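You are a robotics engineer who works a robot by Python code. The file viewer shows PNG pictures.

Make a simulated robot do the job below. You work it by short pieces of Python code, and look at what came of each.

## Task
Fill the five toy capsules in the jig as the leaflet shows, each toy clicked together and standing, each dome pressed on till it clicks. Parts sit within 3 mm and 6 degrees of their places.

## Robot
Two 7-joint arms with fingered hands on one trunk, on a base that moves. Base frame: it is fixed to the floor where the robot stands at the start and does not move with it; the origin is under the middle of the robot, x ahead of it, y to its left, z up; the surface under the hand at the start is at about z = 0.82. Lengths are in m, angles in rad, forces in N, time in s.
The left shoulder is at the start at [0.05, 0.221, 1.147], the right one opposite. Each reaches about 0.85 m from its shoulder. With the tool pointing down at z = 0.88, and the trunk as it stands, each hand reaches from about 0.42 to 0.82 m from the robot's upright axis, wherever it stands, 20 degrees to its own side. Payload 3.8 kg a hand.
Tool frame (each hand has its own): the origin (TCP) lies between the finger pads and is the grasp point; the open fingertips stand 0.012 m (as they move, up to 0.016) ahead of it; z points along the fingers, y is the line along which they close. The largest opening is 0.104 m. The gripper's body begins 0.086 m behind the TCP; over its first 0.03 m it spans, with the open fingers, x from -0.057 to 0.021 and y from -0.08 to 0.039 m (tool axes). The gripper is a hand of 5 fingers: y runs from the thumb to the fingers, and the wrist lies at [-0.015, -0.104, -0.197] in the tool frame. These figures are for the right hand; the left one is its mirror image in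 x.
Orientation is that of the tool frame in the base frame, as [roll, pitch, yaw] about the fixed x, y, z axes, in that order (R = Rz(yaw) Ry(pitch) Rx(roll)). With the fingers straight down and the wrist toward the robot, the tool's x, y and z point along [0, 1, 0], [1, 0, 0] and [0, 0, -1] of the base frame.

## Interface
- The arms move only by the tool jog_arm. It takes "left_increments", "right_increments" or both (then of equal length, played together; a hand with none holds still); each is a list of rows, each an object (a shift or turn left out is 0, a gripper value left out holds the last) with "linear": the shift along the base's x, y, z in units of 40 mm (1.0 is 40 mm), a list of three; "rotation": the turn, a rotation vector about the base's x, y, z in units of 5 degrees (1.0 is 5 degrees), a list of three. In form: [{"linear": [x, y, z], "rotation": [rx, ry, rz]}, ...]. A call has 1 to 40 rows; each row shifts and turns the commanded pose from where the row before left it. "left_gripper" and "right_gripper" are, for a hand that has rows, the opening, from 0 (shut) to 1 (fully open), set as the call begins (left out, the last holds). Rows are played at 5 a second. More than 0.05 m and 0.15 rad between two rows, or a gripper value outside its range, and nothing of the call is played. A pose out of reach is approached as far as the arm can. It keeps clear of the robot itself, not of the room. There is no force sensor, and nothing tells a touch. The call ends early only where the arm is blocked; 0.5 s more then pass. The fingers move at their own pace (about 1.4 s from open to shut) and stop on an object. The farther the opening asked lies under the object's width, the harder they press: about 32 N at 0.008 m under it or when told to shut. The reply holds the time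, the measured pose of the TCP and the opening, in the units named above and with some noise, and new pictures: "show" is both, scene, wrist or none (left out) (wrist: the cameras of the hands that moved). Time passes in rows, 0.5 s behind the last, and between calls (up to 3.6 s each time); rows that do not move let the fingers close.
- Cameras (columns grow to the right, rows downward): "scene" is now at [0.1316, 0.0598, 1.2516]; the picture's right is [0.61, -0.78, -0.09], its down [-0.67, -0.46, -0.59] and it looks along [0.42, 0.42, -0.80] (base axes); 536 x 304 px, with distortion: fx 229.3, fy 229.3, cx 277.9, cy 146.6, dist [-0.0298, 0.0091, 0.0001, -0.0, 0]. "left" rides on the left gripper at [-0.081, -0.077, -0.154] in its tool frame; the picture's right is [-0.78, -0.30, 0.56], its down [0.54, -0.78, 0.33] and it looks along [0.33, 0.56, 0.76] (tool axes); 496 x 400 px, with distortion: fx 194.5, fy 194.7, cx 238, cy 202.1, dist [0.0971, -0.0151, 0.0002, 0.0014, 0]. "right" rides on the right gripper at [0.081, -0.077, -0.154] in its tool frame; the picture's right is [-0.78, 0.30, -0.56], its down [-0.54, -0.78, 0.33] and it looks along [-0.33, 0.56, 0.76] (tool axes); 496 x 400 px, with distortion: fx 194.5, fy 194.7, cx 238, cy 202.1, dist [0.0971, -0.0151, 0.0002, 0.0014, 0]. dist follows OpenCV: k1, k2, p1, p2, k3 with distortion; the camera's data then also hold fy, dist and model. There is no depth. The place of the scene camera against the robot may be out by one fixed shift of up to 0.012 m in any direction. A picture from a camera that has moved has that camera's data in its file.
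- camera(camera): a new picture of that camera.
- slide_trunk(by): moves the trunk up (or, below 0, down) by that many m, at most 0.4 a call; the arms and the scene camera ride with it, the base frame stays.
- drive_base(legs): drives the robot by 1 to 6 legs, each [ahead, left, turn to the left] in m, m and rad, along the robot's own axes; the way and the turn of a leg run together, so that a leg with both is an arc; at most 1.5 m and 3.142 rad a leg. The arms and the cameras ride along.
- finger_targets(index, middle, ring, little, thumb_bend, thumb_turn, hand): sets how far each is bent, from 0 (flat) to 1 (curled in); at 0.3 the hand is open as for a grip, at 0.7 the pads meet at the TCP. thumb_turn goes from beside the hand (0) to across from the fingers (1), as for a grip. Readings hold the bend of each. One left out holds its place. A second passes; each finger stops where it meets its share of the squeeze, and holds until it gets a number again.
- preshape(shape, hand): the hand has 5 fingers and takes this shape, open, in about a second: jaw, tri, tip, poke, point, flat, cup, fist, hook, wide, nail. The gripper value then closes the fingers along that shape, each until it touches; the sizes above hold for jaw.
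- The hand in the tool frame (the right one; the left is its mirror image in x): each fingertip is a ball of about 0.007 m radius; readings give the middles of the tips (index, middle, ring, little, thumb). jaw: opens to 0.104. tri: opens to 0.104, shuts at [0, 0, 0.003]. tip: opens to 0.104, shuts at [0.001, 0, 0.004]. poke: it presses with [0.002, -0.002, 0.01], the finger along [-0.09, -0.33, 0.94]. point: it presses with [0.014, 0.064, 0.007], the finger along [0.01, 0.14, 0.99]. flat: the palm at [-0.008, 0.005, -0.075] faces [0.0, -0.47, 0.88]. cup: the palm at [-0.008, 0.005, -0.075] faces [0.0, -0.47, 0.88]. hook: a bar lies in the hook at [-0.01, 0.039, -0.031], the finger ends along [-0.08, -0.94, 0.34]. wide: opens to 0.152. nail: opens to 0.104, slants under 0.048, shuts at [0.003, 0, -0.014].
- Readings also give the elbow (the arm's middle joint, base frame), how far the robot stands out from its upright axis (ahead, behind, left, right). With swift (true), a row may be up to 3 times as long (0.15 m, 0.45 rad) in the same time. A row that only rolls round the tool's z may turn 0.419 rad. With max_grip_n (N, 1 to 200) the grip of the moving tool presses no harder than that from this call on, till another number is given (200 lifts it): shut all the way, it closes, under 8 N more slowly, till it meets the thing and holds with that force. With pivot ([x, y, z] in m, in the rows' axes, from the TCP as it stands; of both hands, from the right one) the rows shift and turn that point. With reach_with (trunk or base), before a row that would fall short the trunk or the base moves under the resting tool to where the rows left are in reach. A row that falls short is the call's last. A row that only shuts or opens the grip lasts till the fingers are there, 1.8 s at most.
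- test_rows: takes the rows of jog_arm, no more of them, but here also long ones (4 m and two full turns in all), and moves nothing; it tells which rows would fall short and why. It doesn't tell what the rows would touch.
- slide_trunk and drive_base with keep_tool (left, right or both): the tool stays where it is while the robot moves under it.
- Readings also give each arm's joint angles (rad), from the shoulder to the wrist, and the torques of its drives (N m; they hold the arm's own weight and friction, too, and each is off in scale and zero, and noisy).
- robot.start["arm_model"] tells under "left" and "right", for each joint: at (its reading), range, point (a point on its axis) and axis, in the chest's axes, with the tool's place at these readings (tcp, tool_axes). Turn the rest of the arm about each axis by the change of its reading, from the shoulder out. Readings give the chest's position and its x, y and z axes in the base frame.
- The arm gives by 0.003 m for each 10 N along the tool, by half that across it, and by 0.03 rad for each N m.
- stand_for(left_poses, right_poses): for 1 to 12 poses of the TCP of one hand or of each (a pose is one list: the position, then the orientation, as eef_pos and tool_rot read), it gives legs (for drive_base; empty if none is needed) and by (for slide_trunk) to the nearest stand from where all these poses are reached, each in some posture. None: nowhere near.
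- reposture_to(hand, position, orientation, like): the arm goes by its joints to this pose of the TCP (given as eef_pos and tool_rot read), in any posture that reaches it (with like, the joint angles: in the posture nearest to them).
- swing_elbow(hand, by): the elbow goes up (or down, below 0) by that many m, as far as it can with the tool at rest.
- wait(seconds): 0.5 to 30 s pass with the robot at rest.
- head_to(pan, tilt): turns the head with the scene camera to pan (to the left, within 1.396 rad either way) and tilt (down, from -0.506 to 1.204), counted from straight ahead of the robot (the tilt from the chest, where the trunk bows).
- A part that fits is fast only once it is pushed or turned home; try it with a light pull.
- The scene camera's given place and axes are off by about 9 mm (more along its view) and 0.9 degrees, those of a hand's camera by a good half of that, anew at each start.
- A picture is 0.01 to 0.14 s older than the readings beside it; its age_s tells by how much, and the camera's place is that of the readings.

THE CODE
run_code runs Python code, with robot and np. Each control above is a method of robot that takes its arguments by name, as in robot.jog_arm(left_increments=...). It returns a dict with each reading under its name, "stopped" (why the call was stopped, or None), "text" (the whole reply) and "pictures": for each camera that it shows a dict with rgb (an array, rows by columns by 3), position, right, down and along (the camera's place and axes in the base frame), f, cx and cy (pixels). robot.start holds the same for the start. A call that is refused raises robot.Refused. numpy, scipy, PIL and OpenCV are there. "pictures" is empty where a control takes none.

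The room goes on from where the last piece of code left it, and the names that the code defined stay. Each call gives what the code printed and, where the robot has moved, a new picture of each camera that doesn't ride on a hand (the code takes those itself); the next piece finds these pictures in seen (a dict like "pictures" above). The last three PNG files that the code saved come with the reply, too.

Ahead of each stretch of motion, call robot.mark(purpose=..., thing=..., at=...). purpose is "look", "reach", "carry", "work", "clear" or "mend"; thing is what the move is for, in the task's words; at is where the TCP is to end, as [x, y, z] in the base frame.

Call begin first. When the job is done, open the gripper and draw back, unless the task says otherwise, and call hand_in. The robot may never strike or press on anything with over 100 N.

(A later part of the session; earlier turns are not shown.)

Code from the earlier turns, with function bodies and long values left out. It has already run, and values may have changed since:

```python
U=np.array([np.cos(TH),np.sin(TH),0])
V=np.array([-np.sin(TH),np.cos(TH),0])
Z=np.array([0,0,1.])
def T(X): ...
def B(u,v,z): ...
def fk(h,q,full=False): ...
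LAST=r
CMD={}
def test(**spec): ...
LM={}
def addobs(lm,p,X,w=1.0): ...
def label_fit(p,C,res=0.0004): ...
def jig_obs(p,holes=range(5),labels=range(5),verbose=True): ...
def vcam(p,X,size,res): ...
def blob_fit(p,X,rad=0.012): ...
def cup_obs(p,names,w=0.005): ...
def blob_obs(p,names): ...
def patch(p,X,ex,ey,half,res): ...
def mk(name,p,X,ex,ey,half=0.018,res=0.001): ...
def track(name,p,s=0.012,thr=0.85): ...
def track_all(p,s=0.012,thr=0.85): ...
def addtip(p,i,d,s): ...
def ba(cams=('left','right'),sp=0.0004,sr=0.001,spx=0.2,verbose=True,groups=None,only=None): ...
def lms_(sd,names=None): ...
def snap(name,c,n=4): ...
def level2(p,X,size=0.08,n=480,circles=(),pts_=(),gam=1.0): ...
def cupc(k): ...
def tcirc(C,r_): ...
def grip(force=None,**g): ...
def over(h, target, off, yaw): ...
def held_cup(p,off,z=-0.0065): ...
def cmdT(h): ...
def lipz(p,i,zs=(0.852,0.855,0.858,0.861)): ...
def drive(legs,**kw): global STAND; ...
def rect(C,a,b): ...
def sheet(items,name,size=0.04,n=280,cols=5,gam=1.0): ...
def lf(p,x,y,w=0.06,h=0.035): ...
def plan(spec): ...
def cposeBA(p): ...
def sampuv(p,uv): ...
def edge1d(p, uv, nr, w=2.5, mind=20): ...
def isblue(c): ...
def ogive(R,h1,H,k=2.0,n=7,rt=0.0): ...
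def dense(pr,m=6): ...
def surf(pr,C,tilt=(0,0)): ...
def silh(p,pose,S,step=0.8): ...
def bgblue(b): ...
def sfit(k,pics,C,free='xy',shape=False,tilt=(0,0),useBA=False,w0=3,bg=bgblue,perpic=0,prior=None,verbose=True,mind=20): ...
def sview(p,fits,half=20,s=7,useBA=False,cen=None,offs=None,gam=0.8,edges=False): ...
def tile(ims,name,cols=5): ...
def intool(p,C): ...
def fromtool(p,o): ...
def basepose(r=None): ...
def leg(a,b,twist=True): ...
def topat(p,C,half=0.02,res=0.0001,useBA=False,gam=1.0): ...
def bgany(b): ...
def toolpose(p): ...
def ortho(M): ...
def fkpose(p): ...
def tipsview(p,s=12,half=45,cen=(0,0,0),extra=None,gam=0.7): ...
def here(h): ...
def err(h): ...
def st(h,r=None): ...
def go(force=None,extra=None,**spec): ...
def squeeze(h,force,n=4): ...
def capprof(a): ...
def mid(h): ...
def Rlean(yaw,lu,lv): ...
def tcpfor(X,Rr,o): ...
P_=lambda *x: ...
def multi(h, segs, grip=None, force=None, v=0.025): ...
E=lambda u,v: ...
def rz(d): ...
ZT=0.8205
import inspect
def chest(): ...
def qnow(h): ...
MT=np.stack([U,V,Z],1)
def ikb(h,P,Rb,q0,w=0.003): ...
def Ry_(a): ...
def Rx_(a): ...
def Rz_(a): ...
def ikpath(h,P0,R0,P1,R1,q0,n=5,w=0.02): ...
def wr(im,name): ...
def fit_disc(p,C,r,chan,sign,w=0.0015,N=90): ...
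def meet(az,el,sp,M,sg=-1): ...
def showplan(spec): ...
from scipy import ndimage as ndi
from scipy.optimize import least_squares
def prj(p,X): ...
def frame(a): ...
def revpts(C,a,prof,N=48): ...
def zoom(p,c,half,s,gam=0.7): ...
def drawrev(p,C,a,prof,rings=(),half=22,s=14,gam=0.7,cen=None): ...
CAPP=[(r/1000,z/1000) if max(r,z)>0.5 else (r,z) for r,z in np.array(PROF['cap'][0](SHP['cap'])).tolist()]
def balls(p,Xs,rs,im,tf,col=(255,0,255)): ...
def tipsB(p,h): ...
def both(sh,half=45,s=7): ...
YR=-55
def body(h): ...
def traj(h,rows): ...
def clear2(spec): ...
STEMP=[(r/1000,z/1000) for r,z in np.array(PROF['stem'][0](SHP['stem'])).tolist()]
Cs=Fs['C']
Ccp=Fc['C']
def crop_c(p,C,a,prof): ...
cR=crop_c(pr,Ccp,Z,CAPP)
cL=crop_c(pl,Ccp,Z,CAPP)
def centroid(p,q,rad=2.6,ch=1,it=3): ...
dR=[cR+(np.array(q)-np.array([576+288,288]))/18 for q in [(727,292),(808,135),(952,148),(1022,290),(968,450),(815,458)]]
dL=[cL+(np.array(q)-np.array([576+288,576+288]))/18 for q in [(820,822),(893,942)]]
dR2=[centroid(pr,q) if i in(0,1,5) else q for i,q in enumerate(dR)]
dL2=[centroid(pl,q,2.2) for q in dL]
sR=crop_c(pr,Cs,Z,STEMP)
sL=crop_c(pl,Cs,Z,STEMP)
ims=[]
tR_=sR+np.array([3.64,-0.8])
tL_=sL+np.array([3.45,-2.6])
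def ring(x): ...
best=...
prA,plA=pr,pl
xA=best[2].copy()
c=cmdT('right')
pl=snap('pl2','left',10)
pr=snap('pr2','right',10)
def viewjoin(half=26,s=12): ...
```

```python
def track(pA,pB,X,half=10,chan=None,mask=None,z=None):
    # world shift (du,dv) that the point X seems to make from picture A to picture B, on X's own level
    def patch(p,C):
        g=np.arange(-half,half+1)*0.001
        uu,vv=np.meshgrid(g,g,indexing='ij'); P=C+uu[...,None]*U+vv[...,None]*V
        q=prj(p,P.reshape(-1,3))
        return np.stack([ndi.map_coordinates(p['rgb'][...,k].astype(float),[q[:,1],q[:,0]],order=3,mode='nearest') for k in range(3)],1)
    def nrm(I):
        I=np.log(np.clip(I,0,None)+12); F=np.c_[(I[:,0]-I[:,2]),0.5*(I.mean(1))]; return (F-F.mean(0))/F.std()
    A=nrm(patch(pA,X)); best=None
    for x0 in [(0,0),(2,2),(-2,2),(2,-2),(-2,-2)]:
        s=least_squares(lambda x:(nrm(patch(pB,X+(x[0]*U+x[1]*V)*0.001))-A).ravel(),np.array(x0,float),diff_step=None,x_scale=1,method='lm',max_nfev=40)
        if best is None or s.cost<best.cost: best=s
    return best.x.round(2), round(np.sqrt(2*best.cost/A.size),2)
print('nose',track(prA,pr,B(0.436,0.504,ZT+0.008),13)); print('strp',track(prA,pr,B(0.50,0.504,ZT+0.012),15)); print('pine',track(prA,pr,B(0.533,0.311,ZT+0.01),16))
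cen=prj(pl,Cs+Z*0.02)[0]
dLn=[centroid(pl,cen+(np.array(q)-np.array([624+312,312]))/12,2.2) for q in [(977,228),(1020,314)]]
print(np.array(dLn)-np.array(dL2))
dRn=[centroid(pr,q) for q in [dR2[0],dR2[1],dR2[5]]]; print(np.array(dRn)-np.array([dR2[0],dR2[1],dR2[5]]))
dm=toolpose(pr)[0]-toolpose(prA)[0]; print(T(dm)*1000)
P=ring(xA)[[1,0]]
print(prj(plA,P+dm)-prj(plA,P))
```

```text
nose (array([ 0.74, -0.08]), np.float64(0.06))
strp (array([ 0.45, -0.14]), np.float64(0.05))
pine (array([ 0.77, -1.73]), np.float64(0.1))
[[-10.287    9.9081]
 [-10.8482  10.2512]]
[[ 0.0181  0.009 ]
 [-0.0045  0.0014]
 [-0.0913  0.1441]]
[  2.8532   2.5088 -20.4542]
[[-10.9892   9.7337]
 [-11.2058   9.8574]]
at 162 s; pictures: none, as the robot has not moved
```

```python
prB,plB,dLB=pr,pl,dLn
c=cmdT('right')
go(right=dict(wps=[(c[0],c[1]-0.0001,c[2]-0.0085)],yaw=YR,v=0.002))
print(LAST['right_joint torques'],LAST['right_fingertips'])
pl=snap('pl3','left',10); pr=snap('pr3','right',10)
tile(viewjoin(),'a.png',2)
dRn=[centroid(pr,q) for q in [dR2[0],dR2[1],dR2[5]]]; print(np.array(dRn)-np.array([dR2[0],dR2[1],dR2[5]]))
dLn=[centroid(pl,q+np.array([-0.48,0.40])*8.5,2.2) for q in dLB]; print(np.array(dLn)-np.array(dLB))
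print('nose',track(prB,pr,B(0.436,0.504,ZT+0.008),13)); print('strp',track(prB,pr,B(0.50,0.504,ZT+0.012),15))
```

```text
right T [0.4319 0.4645 0.8452] yaw -55.0 tilt [0.01 0.33] w 0.0195 q [1.147, 0.347, -1.735, 1.635, -2.55, 0.827, -2.238] t 163.3 ('err', array([-0.6, -0.2,  2.2]))
[11.62, -0.43, 5.79, 3.06, -0.58, -0.46, -0.01] [[0.0092, 0.0154, 0.0042], [-0.0091, 0.016, 0.0039], [-0.0255, -0.0072, -0.0574], [-0.0361, -0.0072, -0.0638], [-0.0001, -0.0198, 0.0039]]
[[ 0.262  -0.1726]
 [ 0.0743 -0.0225]
 [-0.0378  0.0921]]
[[-3.554   3.1062]
 [-3.302   3.0358]]
nose (array([ 0.42, -0.83]), np.float64(0.06))
strp (array([ 1.27, -0.62]), np.float64(0.05))
at 163 s; pictures: scene, a.png
```

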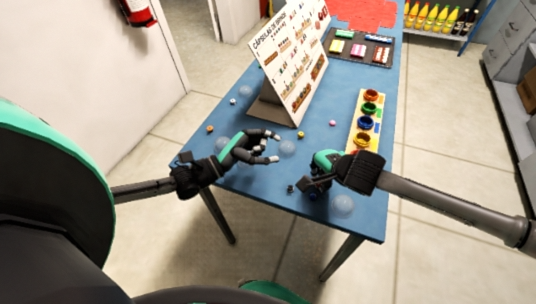

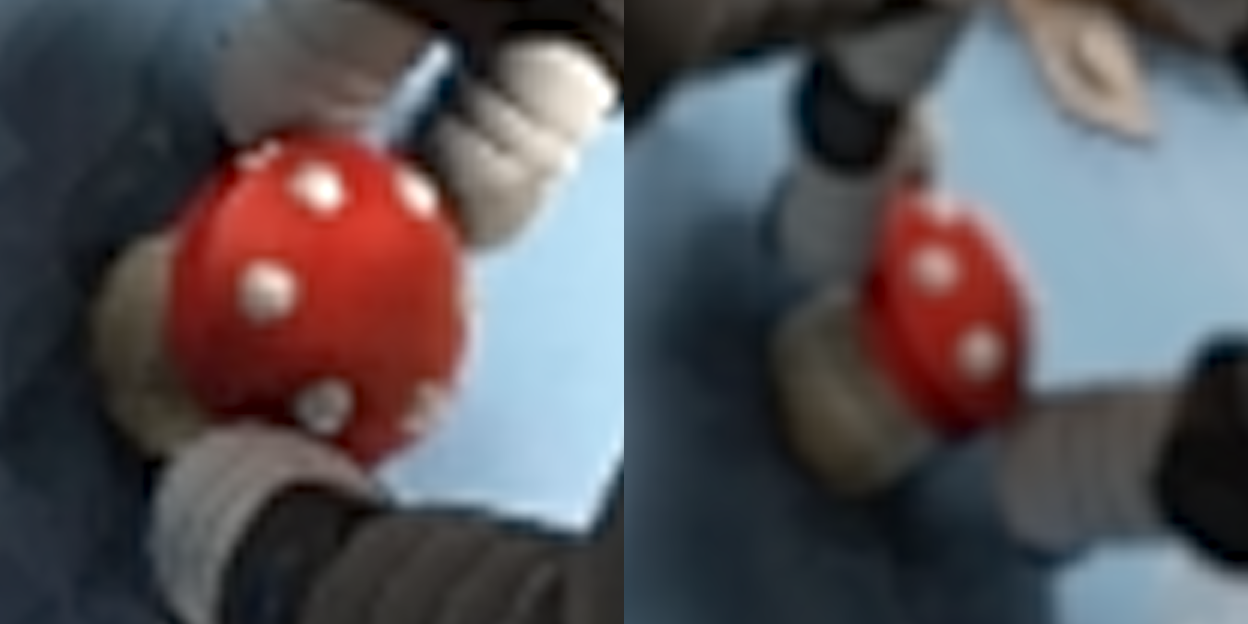

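```python
prC,plC,dLC=pr,pl,dLn
robot.mark(purpose='work',thing='click the red cap onto the white stem',at=B(0.4325,0.4647,0.8385).tolist())
c=cmdT('right')
go(right=dict(wps=[(c[0],c[1],c[2]-0.0045)],yaw=YR,v=0.001,grip=0.0),force=7)
print(LAST['right_joint torques'],LAST['right_fingertips'])
pl=snap('pl4','left',10); pr=snap('pr4','right',10)
tile(viewjoin(),'a.png',2)
dRn=[centroid(pr,q) for q in [dR2[0],dR2[1],dR2[5]]]; print(np.array(dRn)-np.array([dR2[0],dR2[1],dR2[5]]))
dLn=[centroid(pl,q+np.array([-0.48,0.40])*2,2.2) for q in dLC]; print(np.array(dLn)-np.array(dLC))
print('nose',track(prC,pr,B(0.436,0.504,ZT+0.008),13)); print('strp',track(prC,pr,B(0.50,0.504,ZT+0.012),15))
```

```text
right T [0.4326 0.4636 0.8406] yaw -54.9 tilt [0.07 0.21] w 0.0184 q [1.141, 0.342, -1.738, 1.625, -2.555, 0.819, -2.236] t 164.9 ('err', array([ 0.1, -1.1,  2.1]))
[10.42, -0.26, 4.17, 2.91, -0.3, -0.2, 0.0] [[0.0092, 0.0154, 0.0042], [-0.0089, 0.0151, 0.004], [-0.025, -0.0035, -0.0643], [-0.0366, -0.0061, -0.0697], [0.0012, -0.0175, 0.0028]]
[[ 1.1284 -1.6926]
 [ 0.9527 -1.4402]
 [ 0.9295 -1.4464]]
[[-1.9092 -0.2065]
 [-1.9115 -0.4931]]
nose (array([-0.03,  0.07]), np.float64(0.05))
strp (array([-0.53,  0.04]), np.float64(0.04))
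at 165 s; pictures: scene, a.png
```

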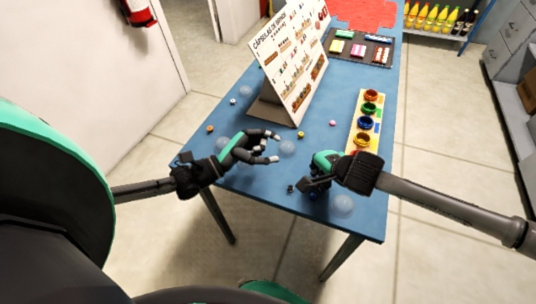

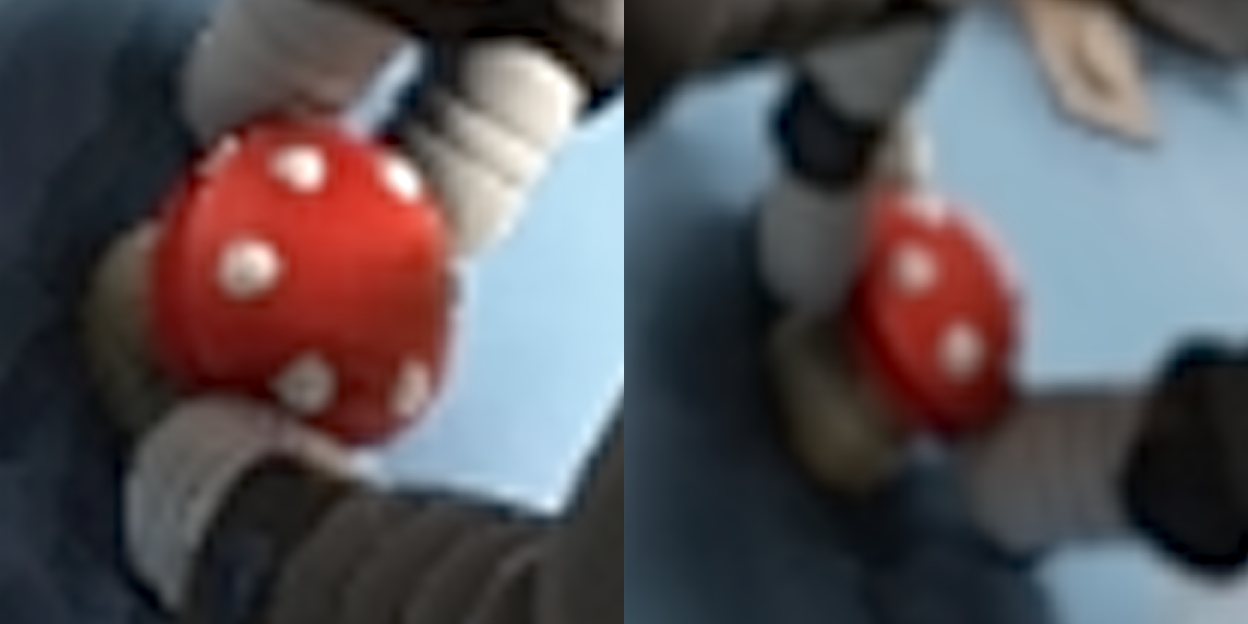

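```python
prD,plD,dLD=pr,pl,dLn
c=cmdT('right')
go(right=dict(wps=[(c[0],c[1],c[2]+0.0065)],yaw=YR,v=0.003))
print(LAST['right_joint torques'],LAST['right_fingertips'])
pl=snap('pl5','left',10); pr=snap('pr5','right',10)
def pair(pA,pB,X,half=22,s=12,gam=0.6,same=True):
    c=prj(pA,X)[0]
    return [zoom(p,c,half,s,gam)[0] for p in (pA,pB)]
tile(pair(prD,pr,Cs+Z*0.012)+pair(plD,pl,Cs+Z*0.012),'a.png',2)
```

```text
right T [0.4315 0.4641 0.8456] yaw -54.9 tilt [-0.07  0.24] w 0.0197 q [1.15, 0.347, -1.735, 1.641, -2.548, 0.831, -2.236] t 166.2 ('err', array([-1. , -0.6,  0.6]))
[12.85, -0.18, 6.27, 3.39, -0.44, -0.43, 0.06] [[0.0092, 0.0154, 0.0042], [-0.0089, 0.0151, 0.004], [-0.0251, -0.0036, -0.0641], [-0.0366, -0.0061, -0.0697], [0.0003, -0.018, 0.0022]]
at 166 s; pictures: scene, a.png
```

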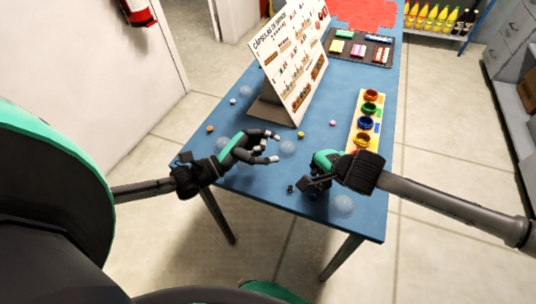

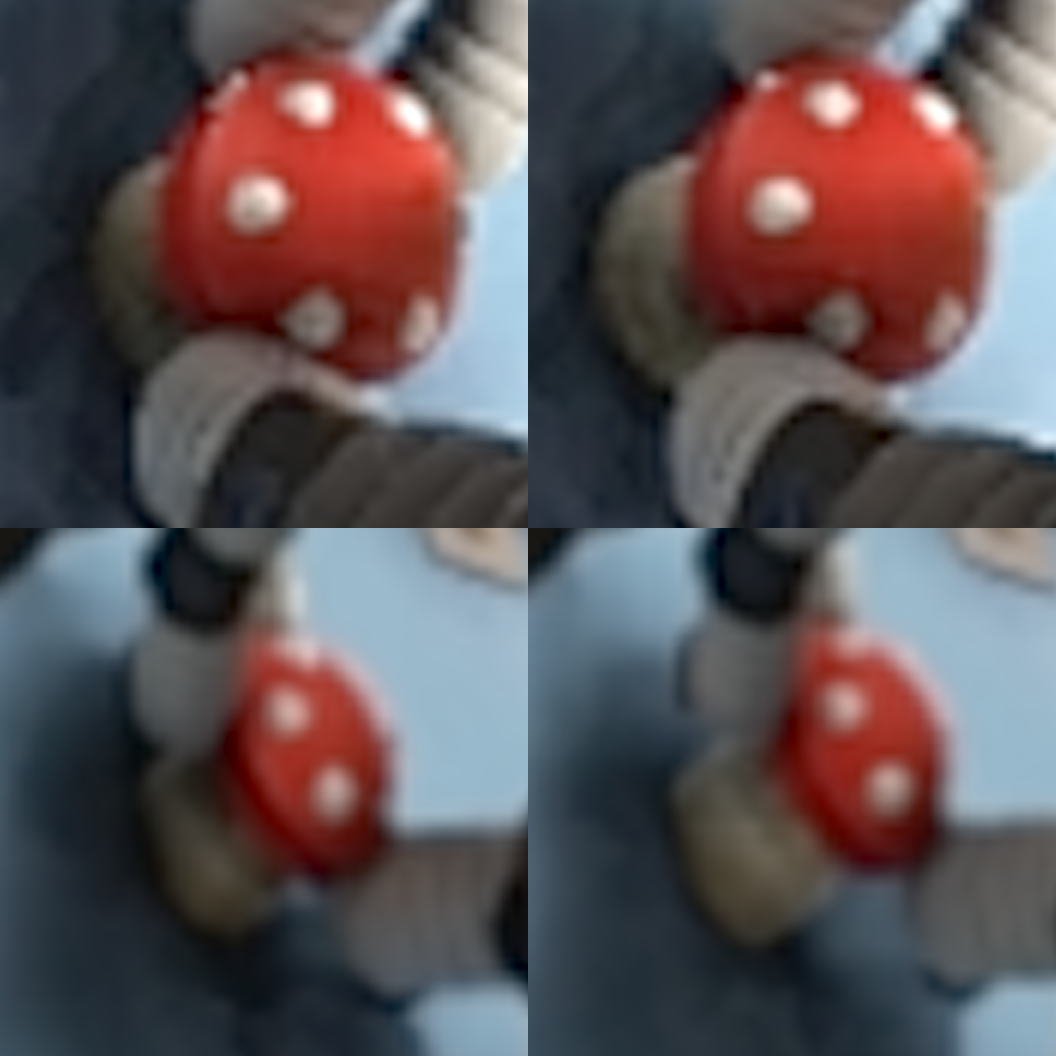

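```python
c=cmdT('right')
go(right=dict(wps=[(c[0]+0.0002,c[1]-0.0007,c[2]-0.0052)],yaw=YR,v=0.002))
print(LAST['right_joint torques'])
plE=snap('pl6','left',8); prE=snap('pr6','right',8)
dLE=[centroid(plE,q,2.2) for q in dLD]; print(np.array(dLE)-np.array(dLD))
tile(pair(prD,prE,Cs+Z*0.012)+pair(plD,plE,Cs+Z*0.012),'a.png',2)
```

```text
right T [0.4325 0.4637 0.8412] yaw -54.9 tilt [-0.02  0.27] w 0.0188 q [1.143, 0.342, -1.738, 1.625, -2.553, 0.82, -2.238] t 167.5 ('err', array([-0.2, -0.3,  1.4]))
[11.4, 0.06, 4.9, 3.24, -0.45, -0.3, 0.03]
[[ 0.4617 -0.1575]
 [ 0.541  -0.1164]]
at 168 s; pictures: scene, a.png
```

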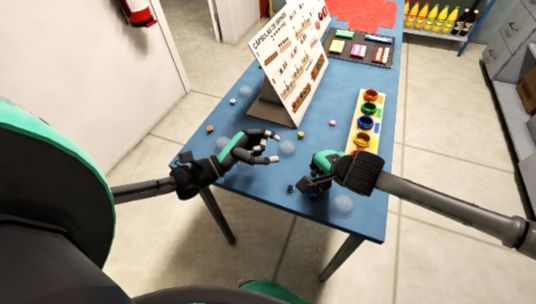

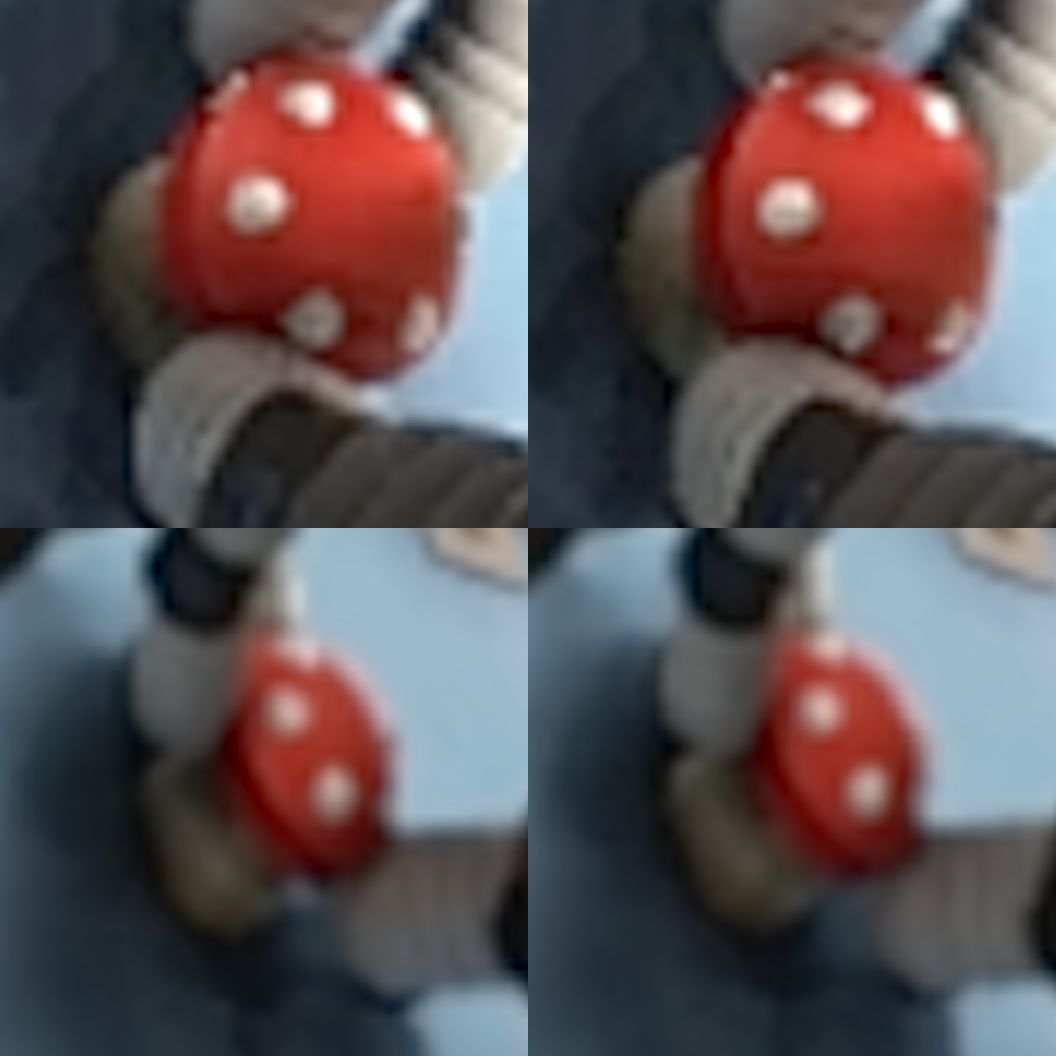

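```python
c=cmdT('right')
go(right=dict(wps=[(c[0],c[1],0.8635)],yaw=YR,v=0.012,grip=0.32,delay=2),force=25)
plF=snap('pl7','left',8); prF=snap('pr7','right',8)
dLF=[centroid(plF,q,2.2) for q in dLE]; print(np.array(dLF)-np.array(dLD))
tile(pair(prE,prF,Cs+Z*0.012,half=26,s=10)+pair(plE,plF,Cs+Z*0.012,half=26,s=10),'a.png',2)
```

```text
right T [0.4324 0.4633 0.8641] yaw -54.9 tilt [-0.05  0.14] w 0.0332 q [1.18, 0.358, -1.723, 1.677, -2.517, 0.86, -2.241] t 169.7 ('err', array([-0.3, -0.7,  0.6]))
[[ 0.7534 -0.3813]
 [ 0.6531 -0.5232]]
at 170 s; pictures: scene, a.png
```

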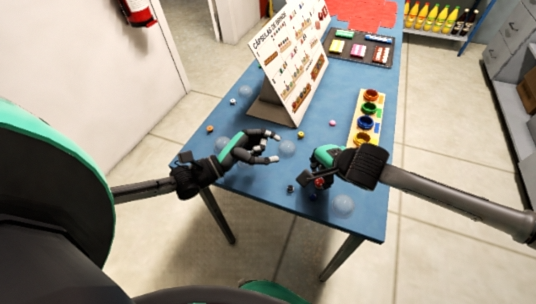

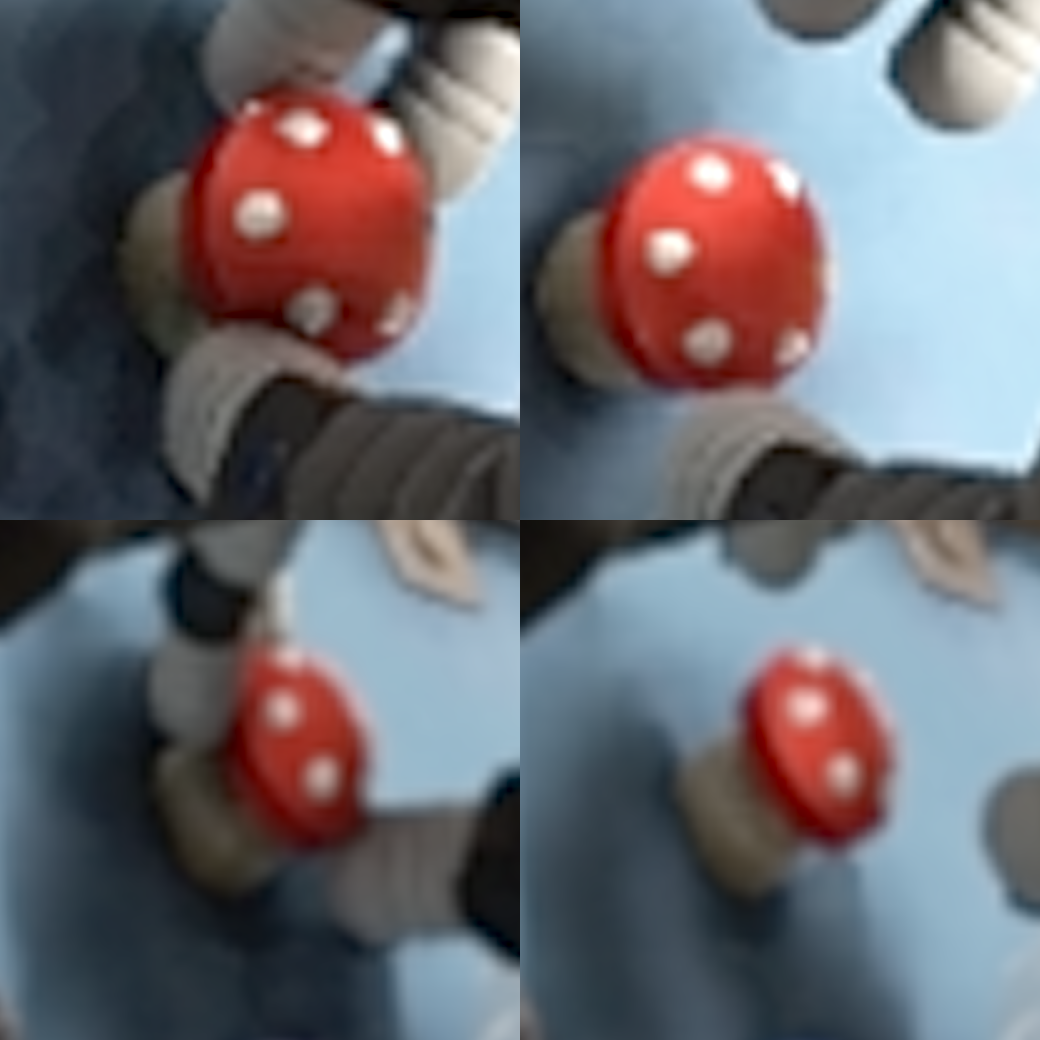

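```python
c0=prj(prE,Cs+Z*0.012)[0]
dq=[c0+(np.array(q)-np.array([520+260,260]))/10 for q in [(668,250),(710,174),(786,180),(826,262),(794,348),(708,342)]]
dq=[centroid(prF,q,2.2) if i in (0,1,5) else q for i,q in enumerate(dq)]
def res_(x):
    P=ring(np.r_[x[:5],9.13,x[5]]); w=np.array([1,1,0.6,0.1,0.5,1])[:,None]
    return np.r_[((prj(prF,P)-np.array(dq))*w).ravel(),(prj(plF,P[[1,0]])+xA[9:11]-np.array(dLF)).ravel(),x[3:5]*3]
s_=least_squares(res_,np.r_[432,463,847,0,0,1.05]); print(s_.x,s_.fun.round(2))
Cring=B(*(s_.x[:3]/1000)); print(intool(prF,Cring))
```

```text
[431.6148 464.3544 849.7728   0.0948   0.0434   1.0122] [-0.78  0.69 -0.72  0.3  -0.1   0.17  0.02  0.03 -0.1  -0.23 -0.09  0.11 -0.08 -1.29  0.3  -1.16  0.28  0.13]
[-0.     -0.0012  0.0143]
at 170 s; pictures: none, as the robot has not moved
```

```python
def tau(h): return np.array(LAST[h+'_joint torques'])
def Fz(h,t0):
    c,Rc=chest(); p,Rt,pts_,ax=fk(h,qnow(h),True)
    J=np.array([np.cross(ax[i],p-pts_[i]) for i in range(7)])@Rc.T@MT
    w=np.array([1,1,1,1.5,4,4,4])
    dt=tau(h)-t0
    fz=-(J[:,2]*w)@(dt*w)/((J[:,2]*w)@(J[:,2]*w))
    return round(float(fz),1)
c=cmdT('right'); dxy=T(CMD['right'][1]@np.array([-0.0005,-0.0006,0]))
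go(right=dict(wps=[(c[0]+dxy[0],c[1]+dxy[1],0.8595)],yaw=YR,v=0.004,grip=0.0,delay=3))
t0=tau('right'); print(t0,LAST['right_fingertips'])
go(right=dict(wps=[(c[0]+dxy[0],c[1]+dxy[1],0.8490)],yaw=YR,v=0.002))
print(tau('right'),Fz('right',t0),LAST['right_fingertips'])
plG=snap('pl8','left',8); prG=snap('pr8','right',8)
tile(pair(prF,prG,Cs+Z*0.012,half=26,s=10)+pair(plF,plG,Cs+Z*0.012,half=26,s=10),'a.png',2)
```

```text
right T [0.4306 0.4648 0.8589] yaw -54.9 tilt [-0.04  0.24] w 0.0 q [1.175, 0.36, -1.726, 1.672, -2.522, 0.852, -2.241] t 172.9 ('err', array([-1.3,  0.6, -0.6]))
[12.4  -0.77  5.89  3.6  -0.56 -0.32  0.09] [[0.0102, 0.0015, 0.0037], [-0.0086, 0.0017, 0.0021], [-0.0251, -0.0057, -0.0652], [-0.037, -0.0066, -0.0702], [0.0014, -0.001, 0.0004]]
right T [0.4319 0.4641 0.8566] yaw -54.9 tilt [ 0.26 -0.05] w 0.0 q [1.168, 0.354, -1.728, 1.658, -2.531, 0.84, -2.239] t 174.7 ('err', array([-0. , -0.1,  7.6]))
[ 7.5   1.    1.42  1.54 -0.12  0.23 -0.02] 10.8 [[0.0102, 0.0015, 0.0037], [-0.0086, 0.0017, 0.0021], [-0.0248, -0.0035, -0.0661], [-0.0367, -0.0058, -0.0714], [0.0014, -0.001, 0.0004]]
at 175 s; pictures: scene, a.png
```

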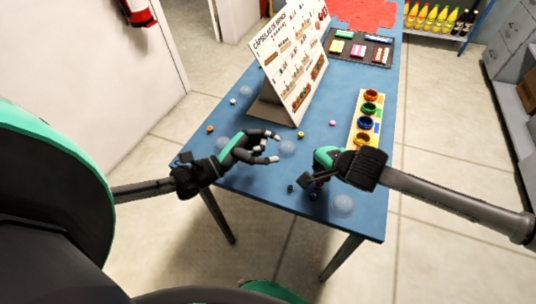

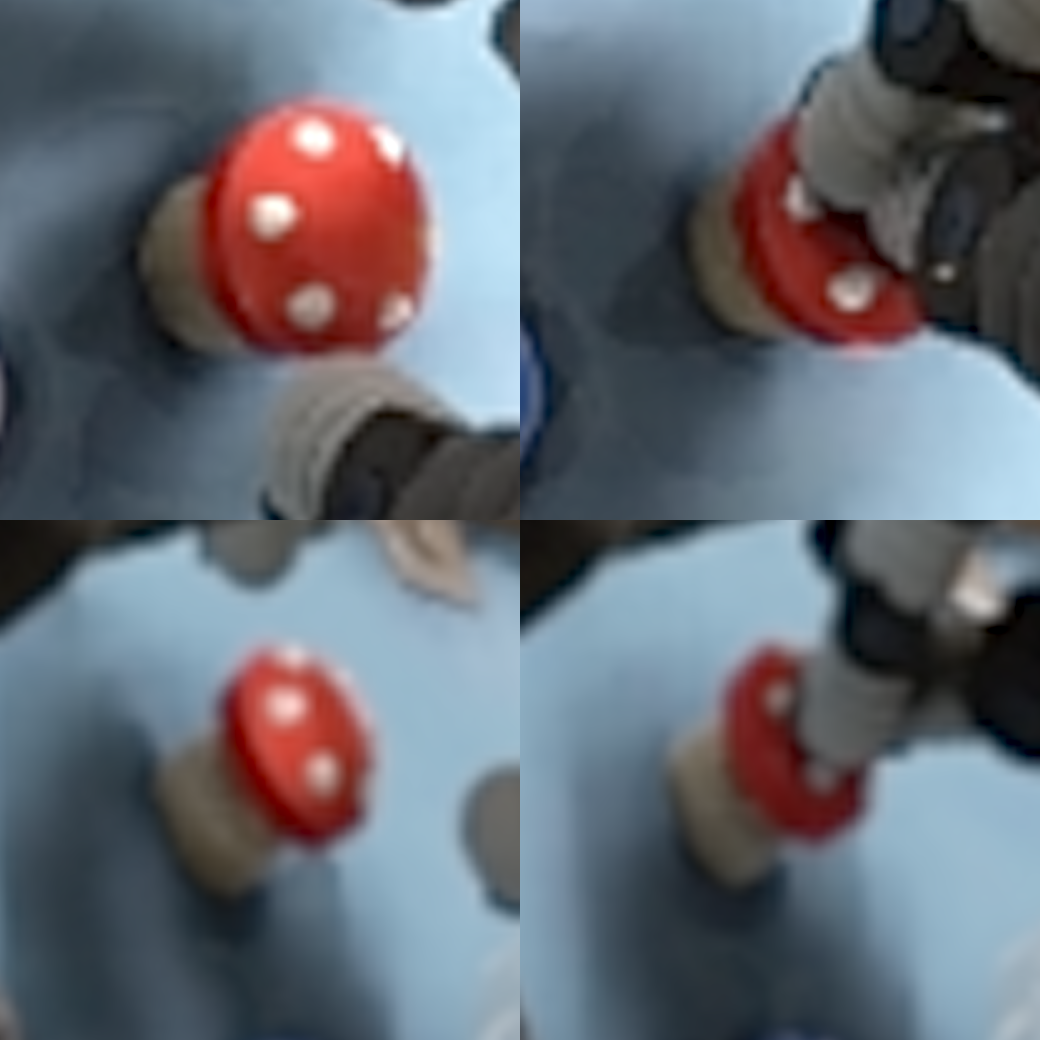

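```python
c=cmdT('right')
go(right=dict(wps=[(c[0],c[1],c[2]-0.004)],yaw=YR,v=0.002))
print(tau('right'),Fz('right',t0),LAST['right_fingertips'])
plH=snap('pl9','left',8); prH=snap('pr9','right',8)
tile(pair(prG,prH,Cs+Z*0.012,half=22,s=12)+pair(plG,plH,Cs+Z*0.012,half=22,s=12),'a.png',2)
```

```text
right T [0.4314 0.4641 0.8564] yaw -54.8 tilt [ 0.24 -0.32] w 0.0 q [1.166, 0.354, -1.728, 1.656, -2.534, 0.836, -2.239] t 175.7 ('err', array([-0.6, -0.1, 11.4]))
[ 4.95  1.16 -0.95 -0.33  0.07  0.47 -0.03] 16.7 [[0.0102, 0.0015, 0.0037], [-0.0086, 0.0017, 0.0021], [-0.0248, -0.0035, -0.0661], [-0.0367, -0.0058, -0.0714], [0.0014, -0.001, 0.0004]]
at 176 s; pictures: scene, a.png
```

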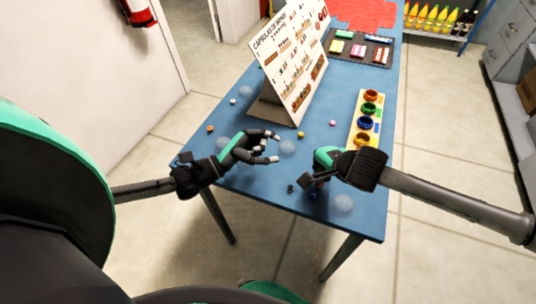

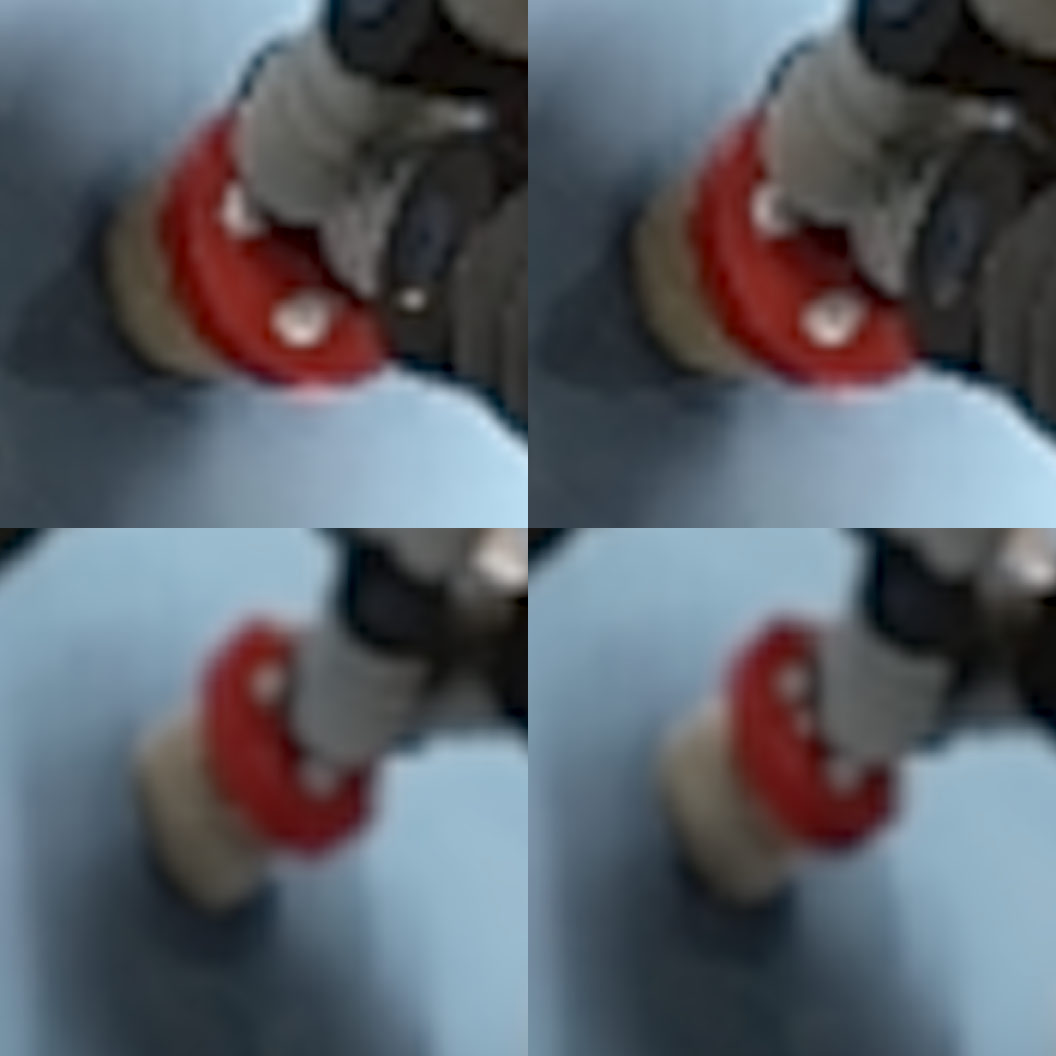

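```python
c=cmdT('right')
robot.mark(purpose='reach',thing='mushroom',at=B(0.4325,0.4637,0.8433).tolist())
go(right=dict(wps=[(c[0],c[1],0.862)],yaw=YR,v=0.008))
go(right=dict(wps=[(c[0]+0.0005,c[1]-0.0003,0.860)],yaw=YR,v=0.008,grip=0.32,delay=2))
plI=snap('pl10','left',8); prI=snap('pr10','right',8)
tile(pair(prF,prI,Cs+Z*0.012,half=22,s=12)+pair(plF,plI,Cs+Z*0.012,half=22,s=12),'a.png',2)
```

```text
right T [0.4299 0.4629 0.862 ] yaw -54.9 tilt [-0.04  0.22] w 0.0 q [1.18, 0.361, -1.726, 1.676, -2.517, 0.855, -2.241] t 177.0 ('err', array([-2.1, -1.3, -0. ]))
right T [0.4306 0.4626 0.8606] yaw -54.9 tilt [-0.04  0.24] w 0.031 q [1.176, 0.356, -1.728, 1.669, -2.522, 0.852, -2.239] t 178.8 ('err', array([-1.9, -1.3,  0.6]))
at 179 s; pictures: scene, a.png
```

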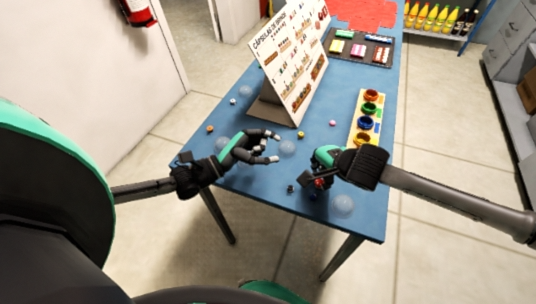

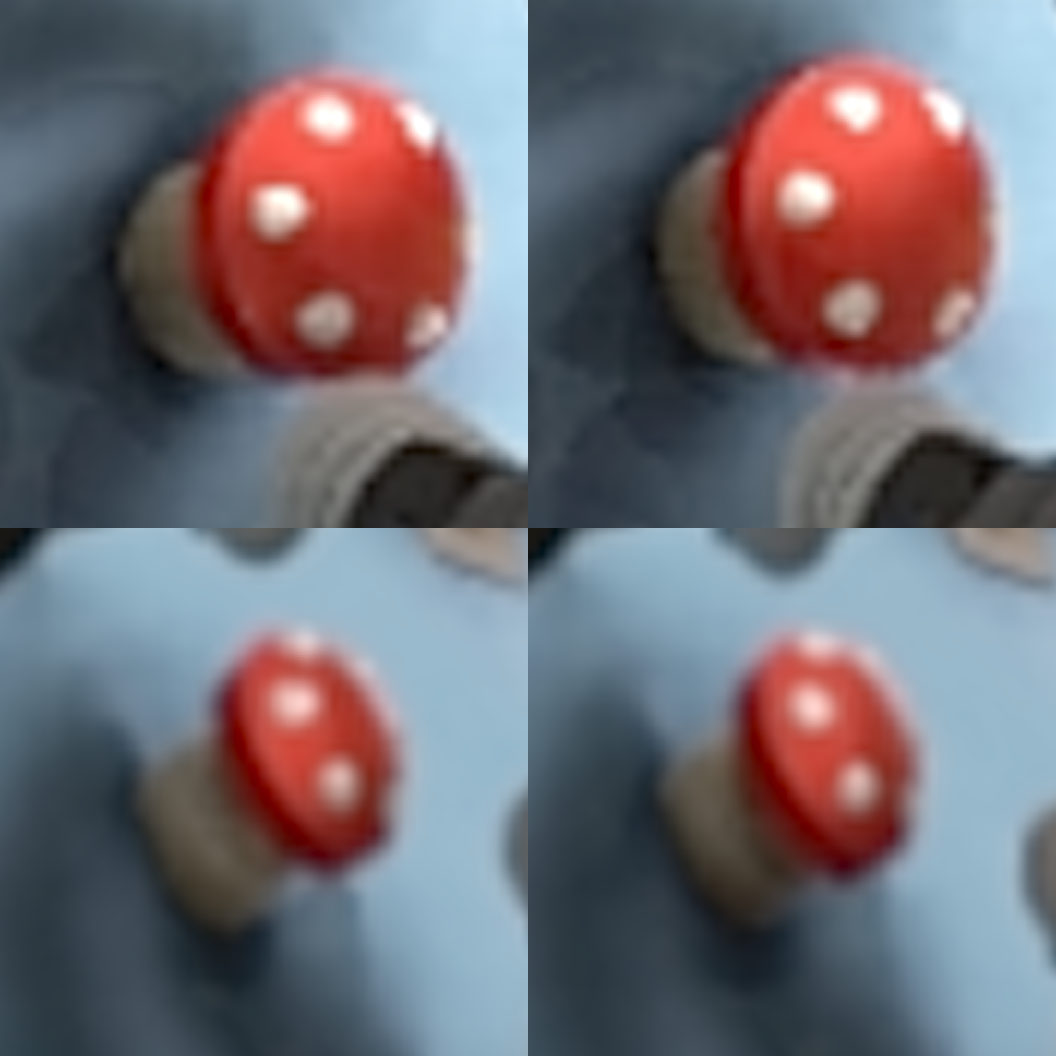

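```python
c0=prj(prF,Cs+Z*0.012)[0]
dq=[c0+(np.array(q)-np.array([528+264,264]))/12 for q in [(805,198),(856,108),(944,114),(996,210),(955,315),(852,308)]]
dq=[centroid(prI,q,2.2) if i in (0,1,5) else q for i,q in enumerate(dq)]
def res_(x):
    P=ring(np.r_[x[:2],845.0,0,0,9.13,x[2]]); w=np.array([1,1,0.6,0.1,0.5,1])[:,None]
    return ((prj(prI,P)-np.array(dq))*w).ravel()
s_=least_squares(res_,np.r_[432,463,1.05]); print(s_.x,s_.fun.round(2))
o=intool(prI,B(s_.x[0]/1000,s_.x[1]/1000,0.845)); print(o)
dxy=T(CMD['right'][1]@np.array([o[0],o[1]-0.0008,0])); c=cmdT('right')
go(right=dict(wps=[(c[0]+dxy[0],c[1]+dxy[1],0.8432)],yaw=YR,v=0.008))
grip(force=2,right=0.0)
pg=snap('pg','right',6); plg=snap('plg','left',6)
c=cmdT('right')
robot.mark(purpose='work',thing='mushroom: light pull to check the click',at=B(c[0],c[1],c[2]+0.006).tolist())
go(right=dict(wps=[(c[0],c[1],c[2]+0.006)],yaw=YR,v=0.004))
print(LAST['right_fingertips'])
ph=snap('ph','right',6); plh=snap('plh','left',6)
tile(pair(pg,ph,Cs+Z*0.012,half=22,s=12)+pair(plg,plh,Cs+Z*0.012,half=22,s=12),'a.png',2)
```

```text
[430.3658 462.2152   0.9948] [-0.11  0.36 -0.   -0.09  0.2   0.26 -0.02  0.07 -0.26 -0.17  0.12 -0.34]
[-0.0005  0.0003  0.0156]
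right T [0.4305 0.4636 0.8445] yaw -55.0 tilt [-0.08  0.24] w 0.031 q [1.15, 0.347, -1.74, 1.634, -2.548, 0.822, -2.236] t 180.0 ('err', array([-1.2, -0.5,  1.3]))
right T [0.4304 0.4634 0.8448] yaw -55.0 tilt [-0.07  0.22] w 0.0159 q [1.15, 0.347, -1.74, 1.634, -2.548, 0.822, -2.236] t 181.1 ('err', array([-1.3, -0.6,  1.6]))
   tips [[0.0088, 0.0161, 0.0048], [-0.0092, 0.0173, 0.004], [0.0006, -0.0184, 0.0038]]
right T [0.4305 0.4635 0.8494] yaw -54.9 tilt [0.05 0.14] w 0.016 q [1.161, 0.351, -1.737, 1.648, -2.539, 0.833, -2.238] t 182.1 ('err', array([-1.2, -0.5,  0.2]))
[[0.0088, 0.0161, 0.0048], [-0.0092, 0.0173, 0.004], [-0.0252, -0.0065, -0.0581], [-0.0365, -0.0086, -0.0639], [0.0006, -0.0184, 0.0038]]
at 182 s; pictures: scene, a.png
```

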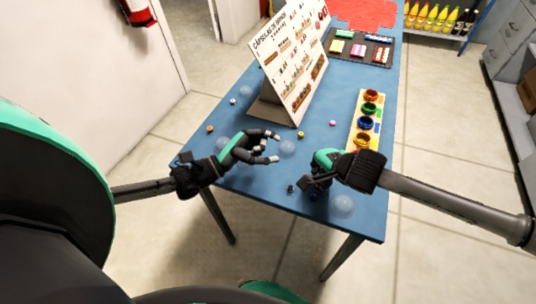

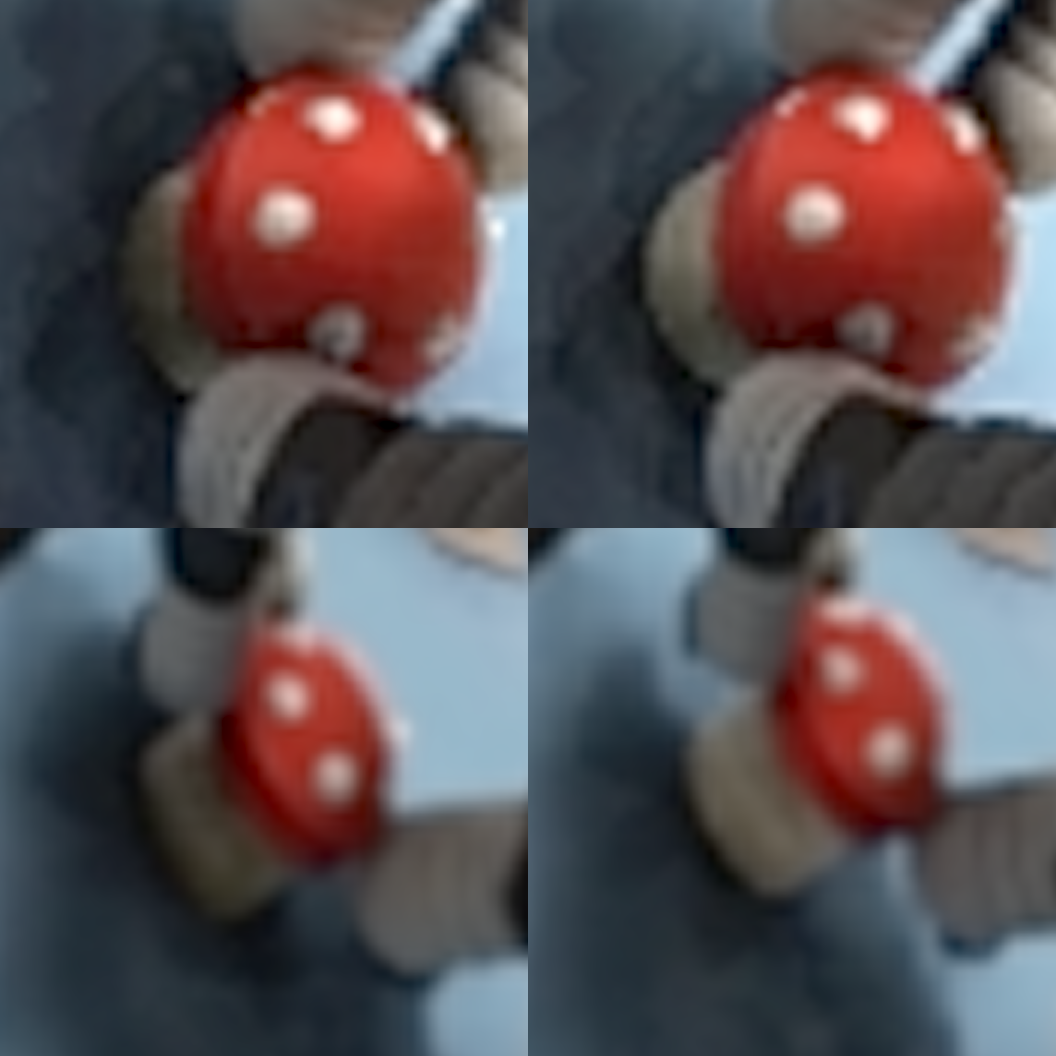

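```python
pi_=snap('pi','right',10); pli=snap('pli','left',10)
print(robot.camera(camera='right').get('time_s'))
def prof_line(p,q0,q1,n=200):
    t=np.linspace(0,1,n)[:,None]; q=q0+(q1-q0)*t
    return np.stack([ndi.map_coordinates(p['rgb'][...,k].astype(float),[q[:,1],q[:,0]],order=3) for k in range(3)],1)
tile(pair(pg,pi_,Cs+Z*0.012,half=22,s=12,gam=0.45)+pair(plg,pli,Cs+Z*0.012,half=22,s=12,gam=0.45),'a.png',2)
c0=prj(pg,Cs+Z*0.012)[0]
for p in (pg,ph,pi_):
    q=centroid(p,c0+(np.array([284,216])-264)/12,2.2)
    L=prof_line(p,q+np.array([0,0]),q+np.array([-19,5.3]),198)
    rb=(L[:,0]-L[:,2])/(L.sum(1)+10)
    print(q.round(2),np.round(rb[60:180:6],2).tolist())
```

```text
None
[234.57 240.64] [0.63, 0.71, 0.75, 0.72, 0.69, 0.53, 0.32, 0.22, 0.18, 0.15, 0.12, 0.1, 0.08, 0.05, 0.02, -0.05, -0.11, -0.13, -0.12, -0.13]
[234.88 240.41] [0.68, 0.66, 0.63, 0.62, 0.55, 0.39, 0.22, 0.13, 0.1, 0.09, 0.09, 0.08, 0.06, 0.05, 0.04, 0.04, 0.01, -0.08, -0.11, -0.13]
[234.88 240.4 ] [0.69, 0.65, 0.62, 0.63, 0.56, 0.39, 0.22, 0.13, 0.1, 0.09, 0.09, 0.08, 0.06, 0.05, 0.04, 0.03, 0.01, -0.07, -0.1, -0.12]
at 182 s; pictures: a.png
```

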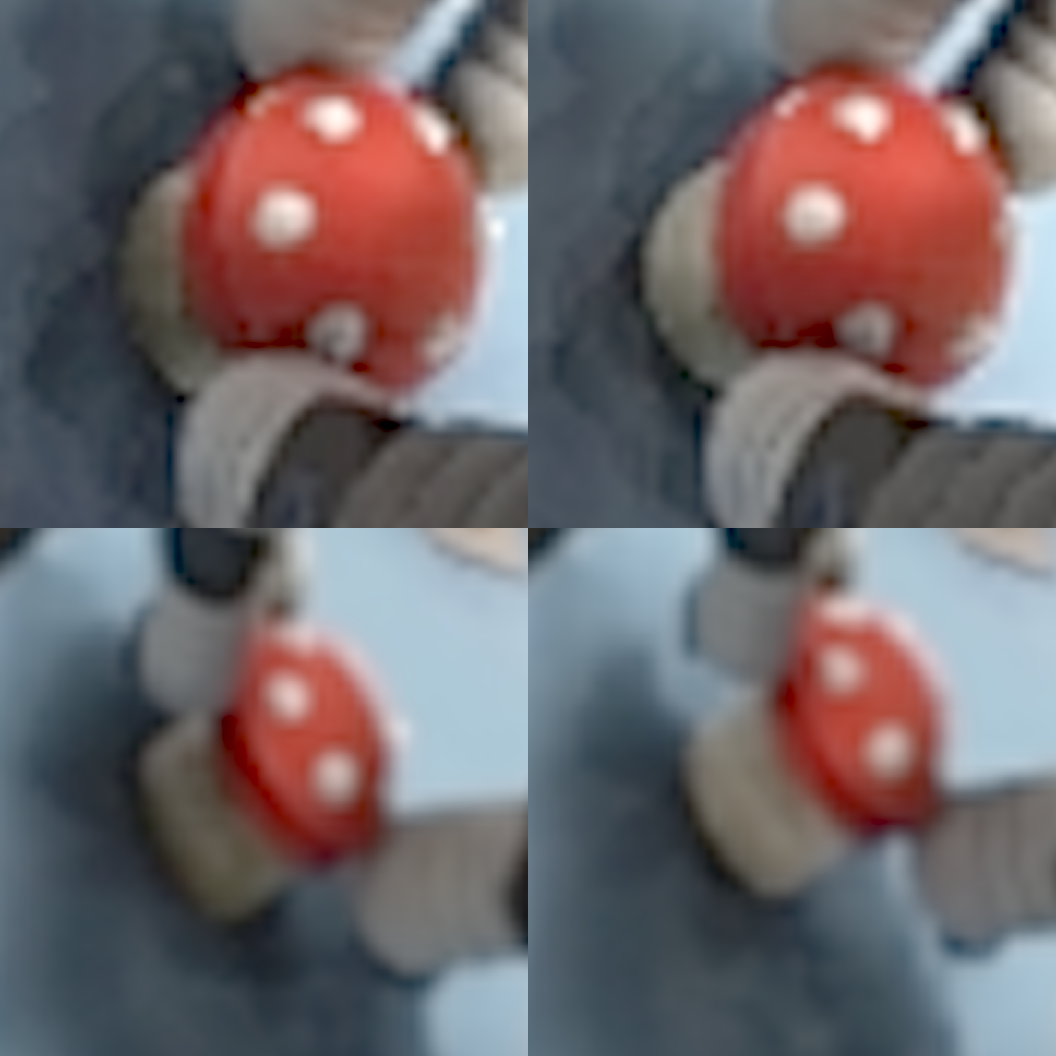

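```python
YR=-82
robot.mark(purpose='carry',thing='mushroom into the red cup',at=B(0.349,0.3505,0.870).tolist())
print(T(LM['h0']))
go(right=dict(wps=[(0.429,0.459,0.885),(0.375,0.385,0.897),(0.349,0.3505,0.892)],yaw=YR,v=0.025))
print(LAST['right_fingertips'])
pr=snap('pr','right',10); pl=snap('pl','left',6)
tile([tipsview(pr,s=7,half=45,cen=(0,0,0.025),gam=0.7),zoom(pl,prj(pl,B(0.349,0.35,0.865))[0],35,9)[0]],'a.png',2)
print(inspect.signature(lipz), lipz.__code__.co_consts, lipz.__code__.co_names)
```

```text
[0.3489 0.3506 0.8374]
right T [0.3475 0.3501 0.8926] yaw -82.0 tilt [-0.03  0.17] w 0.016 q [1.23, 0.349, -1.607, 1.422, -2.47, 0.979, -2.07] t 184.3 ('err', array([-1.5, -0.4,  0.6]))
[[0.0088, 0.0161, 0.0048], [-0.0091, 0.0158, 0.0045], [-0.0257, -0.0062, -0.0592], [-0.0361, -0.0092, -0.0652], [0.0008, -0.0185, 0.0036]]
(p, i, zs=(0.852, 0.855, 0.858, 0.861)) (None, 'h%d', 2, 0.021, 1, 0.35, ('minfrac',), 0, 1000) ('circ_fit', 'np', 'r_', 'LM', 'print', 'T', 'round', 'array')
at 184 s; pictures: scene, a.png
```

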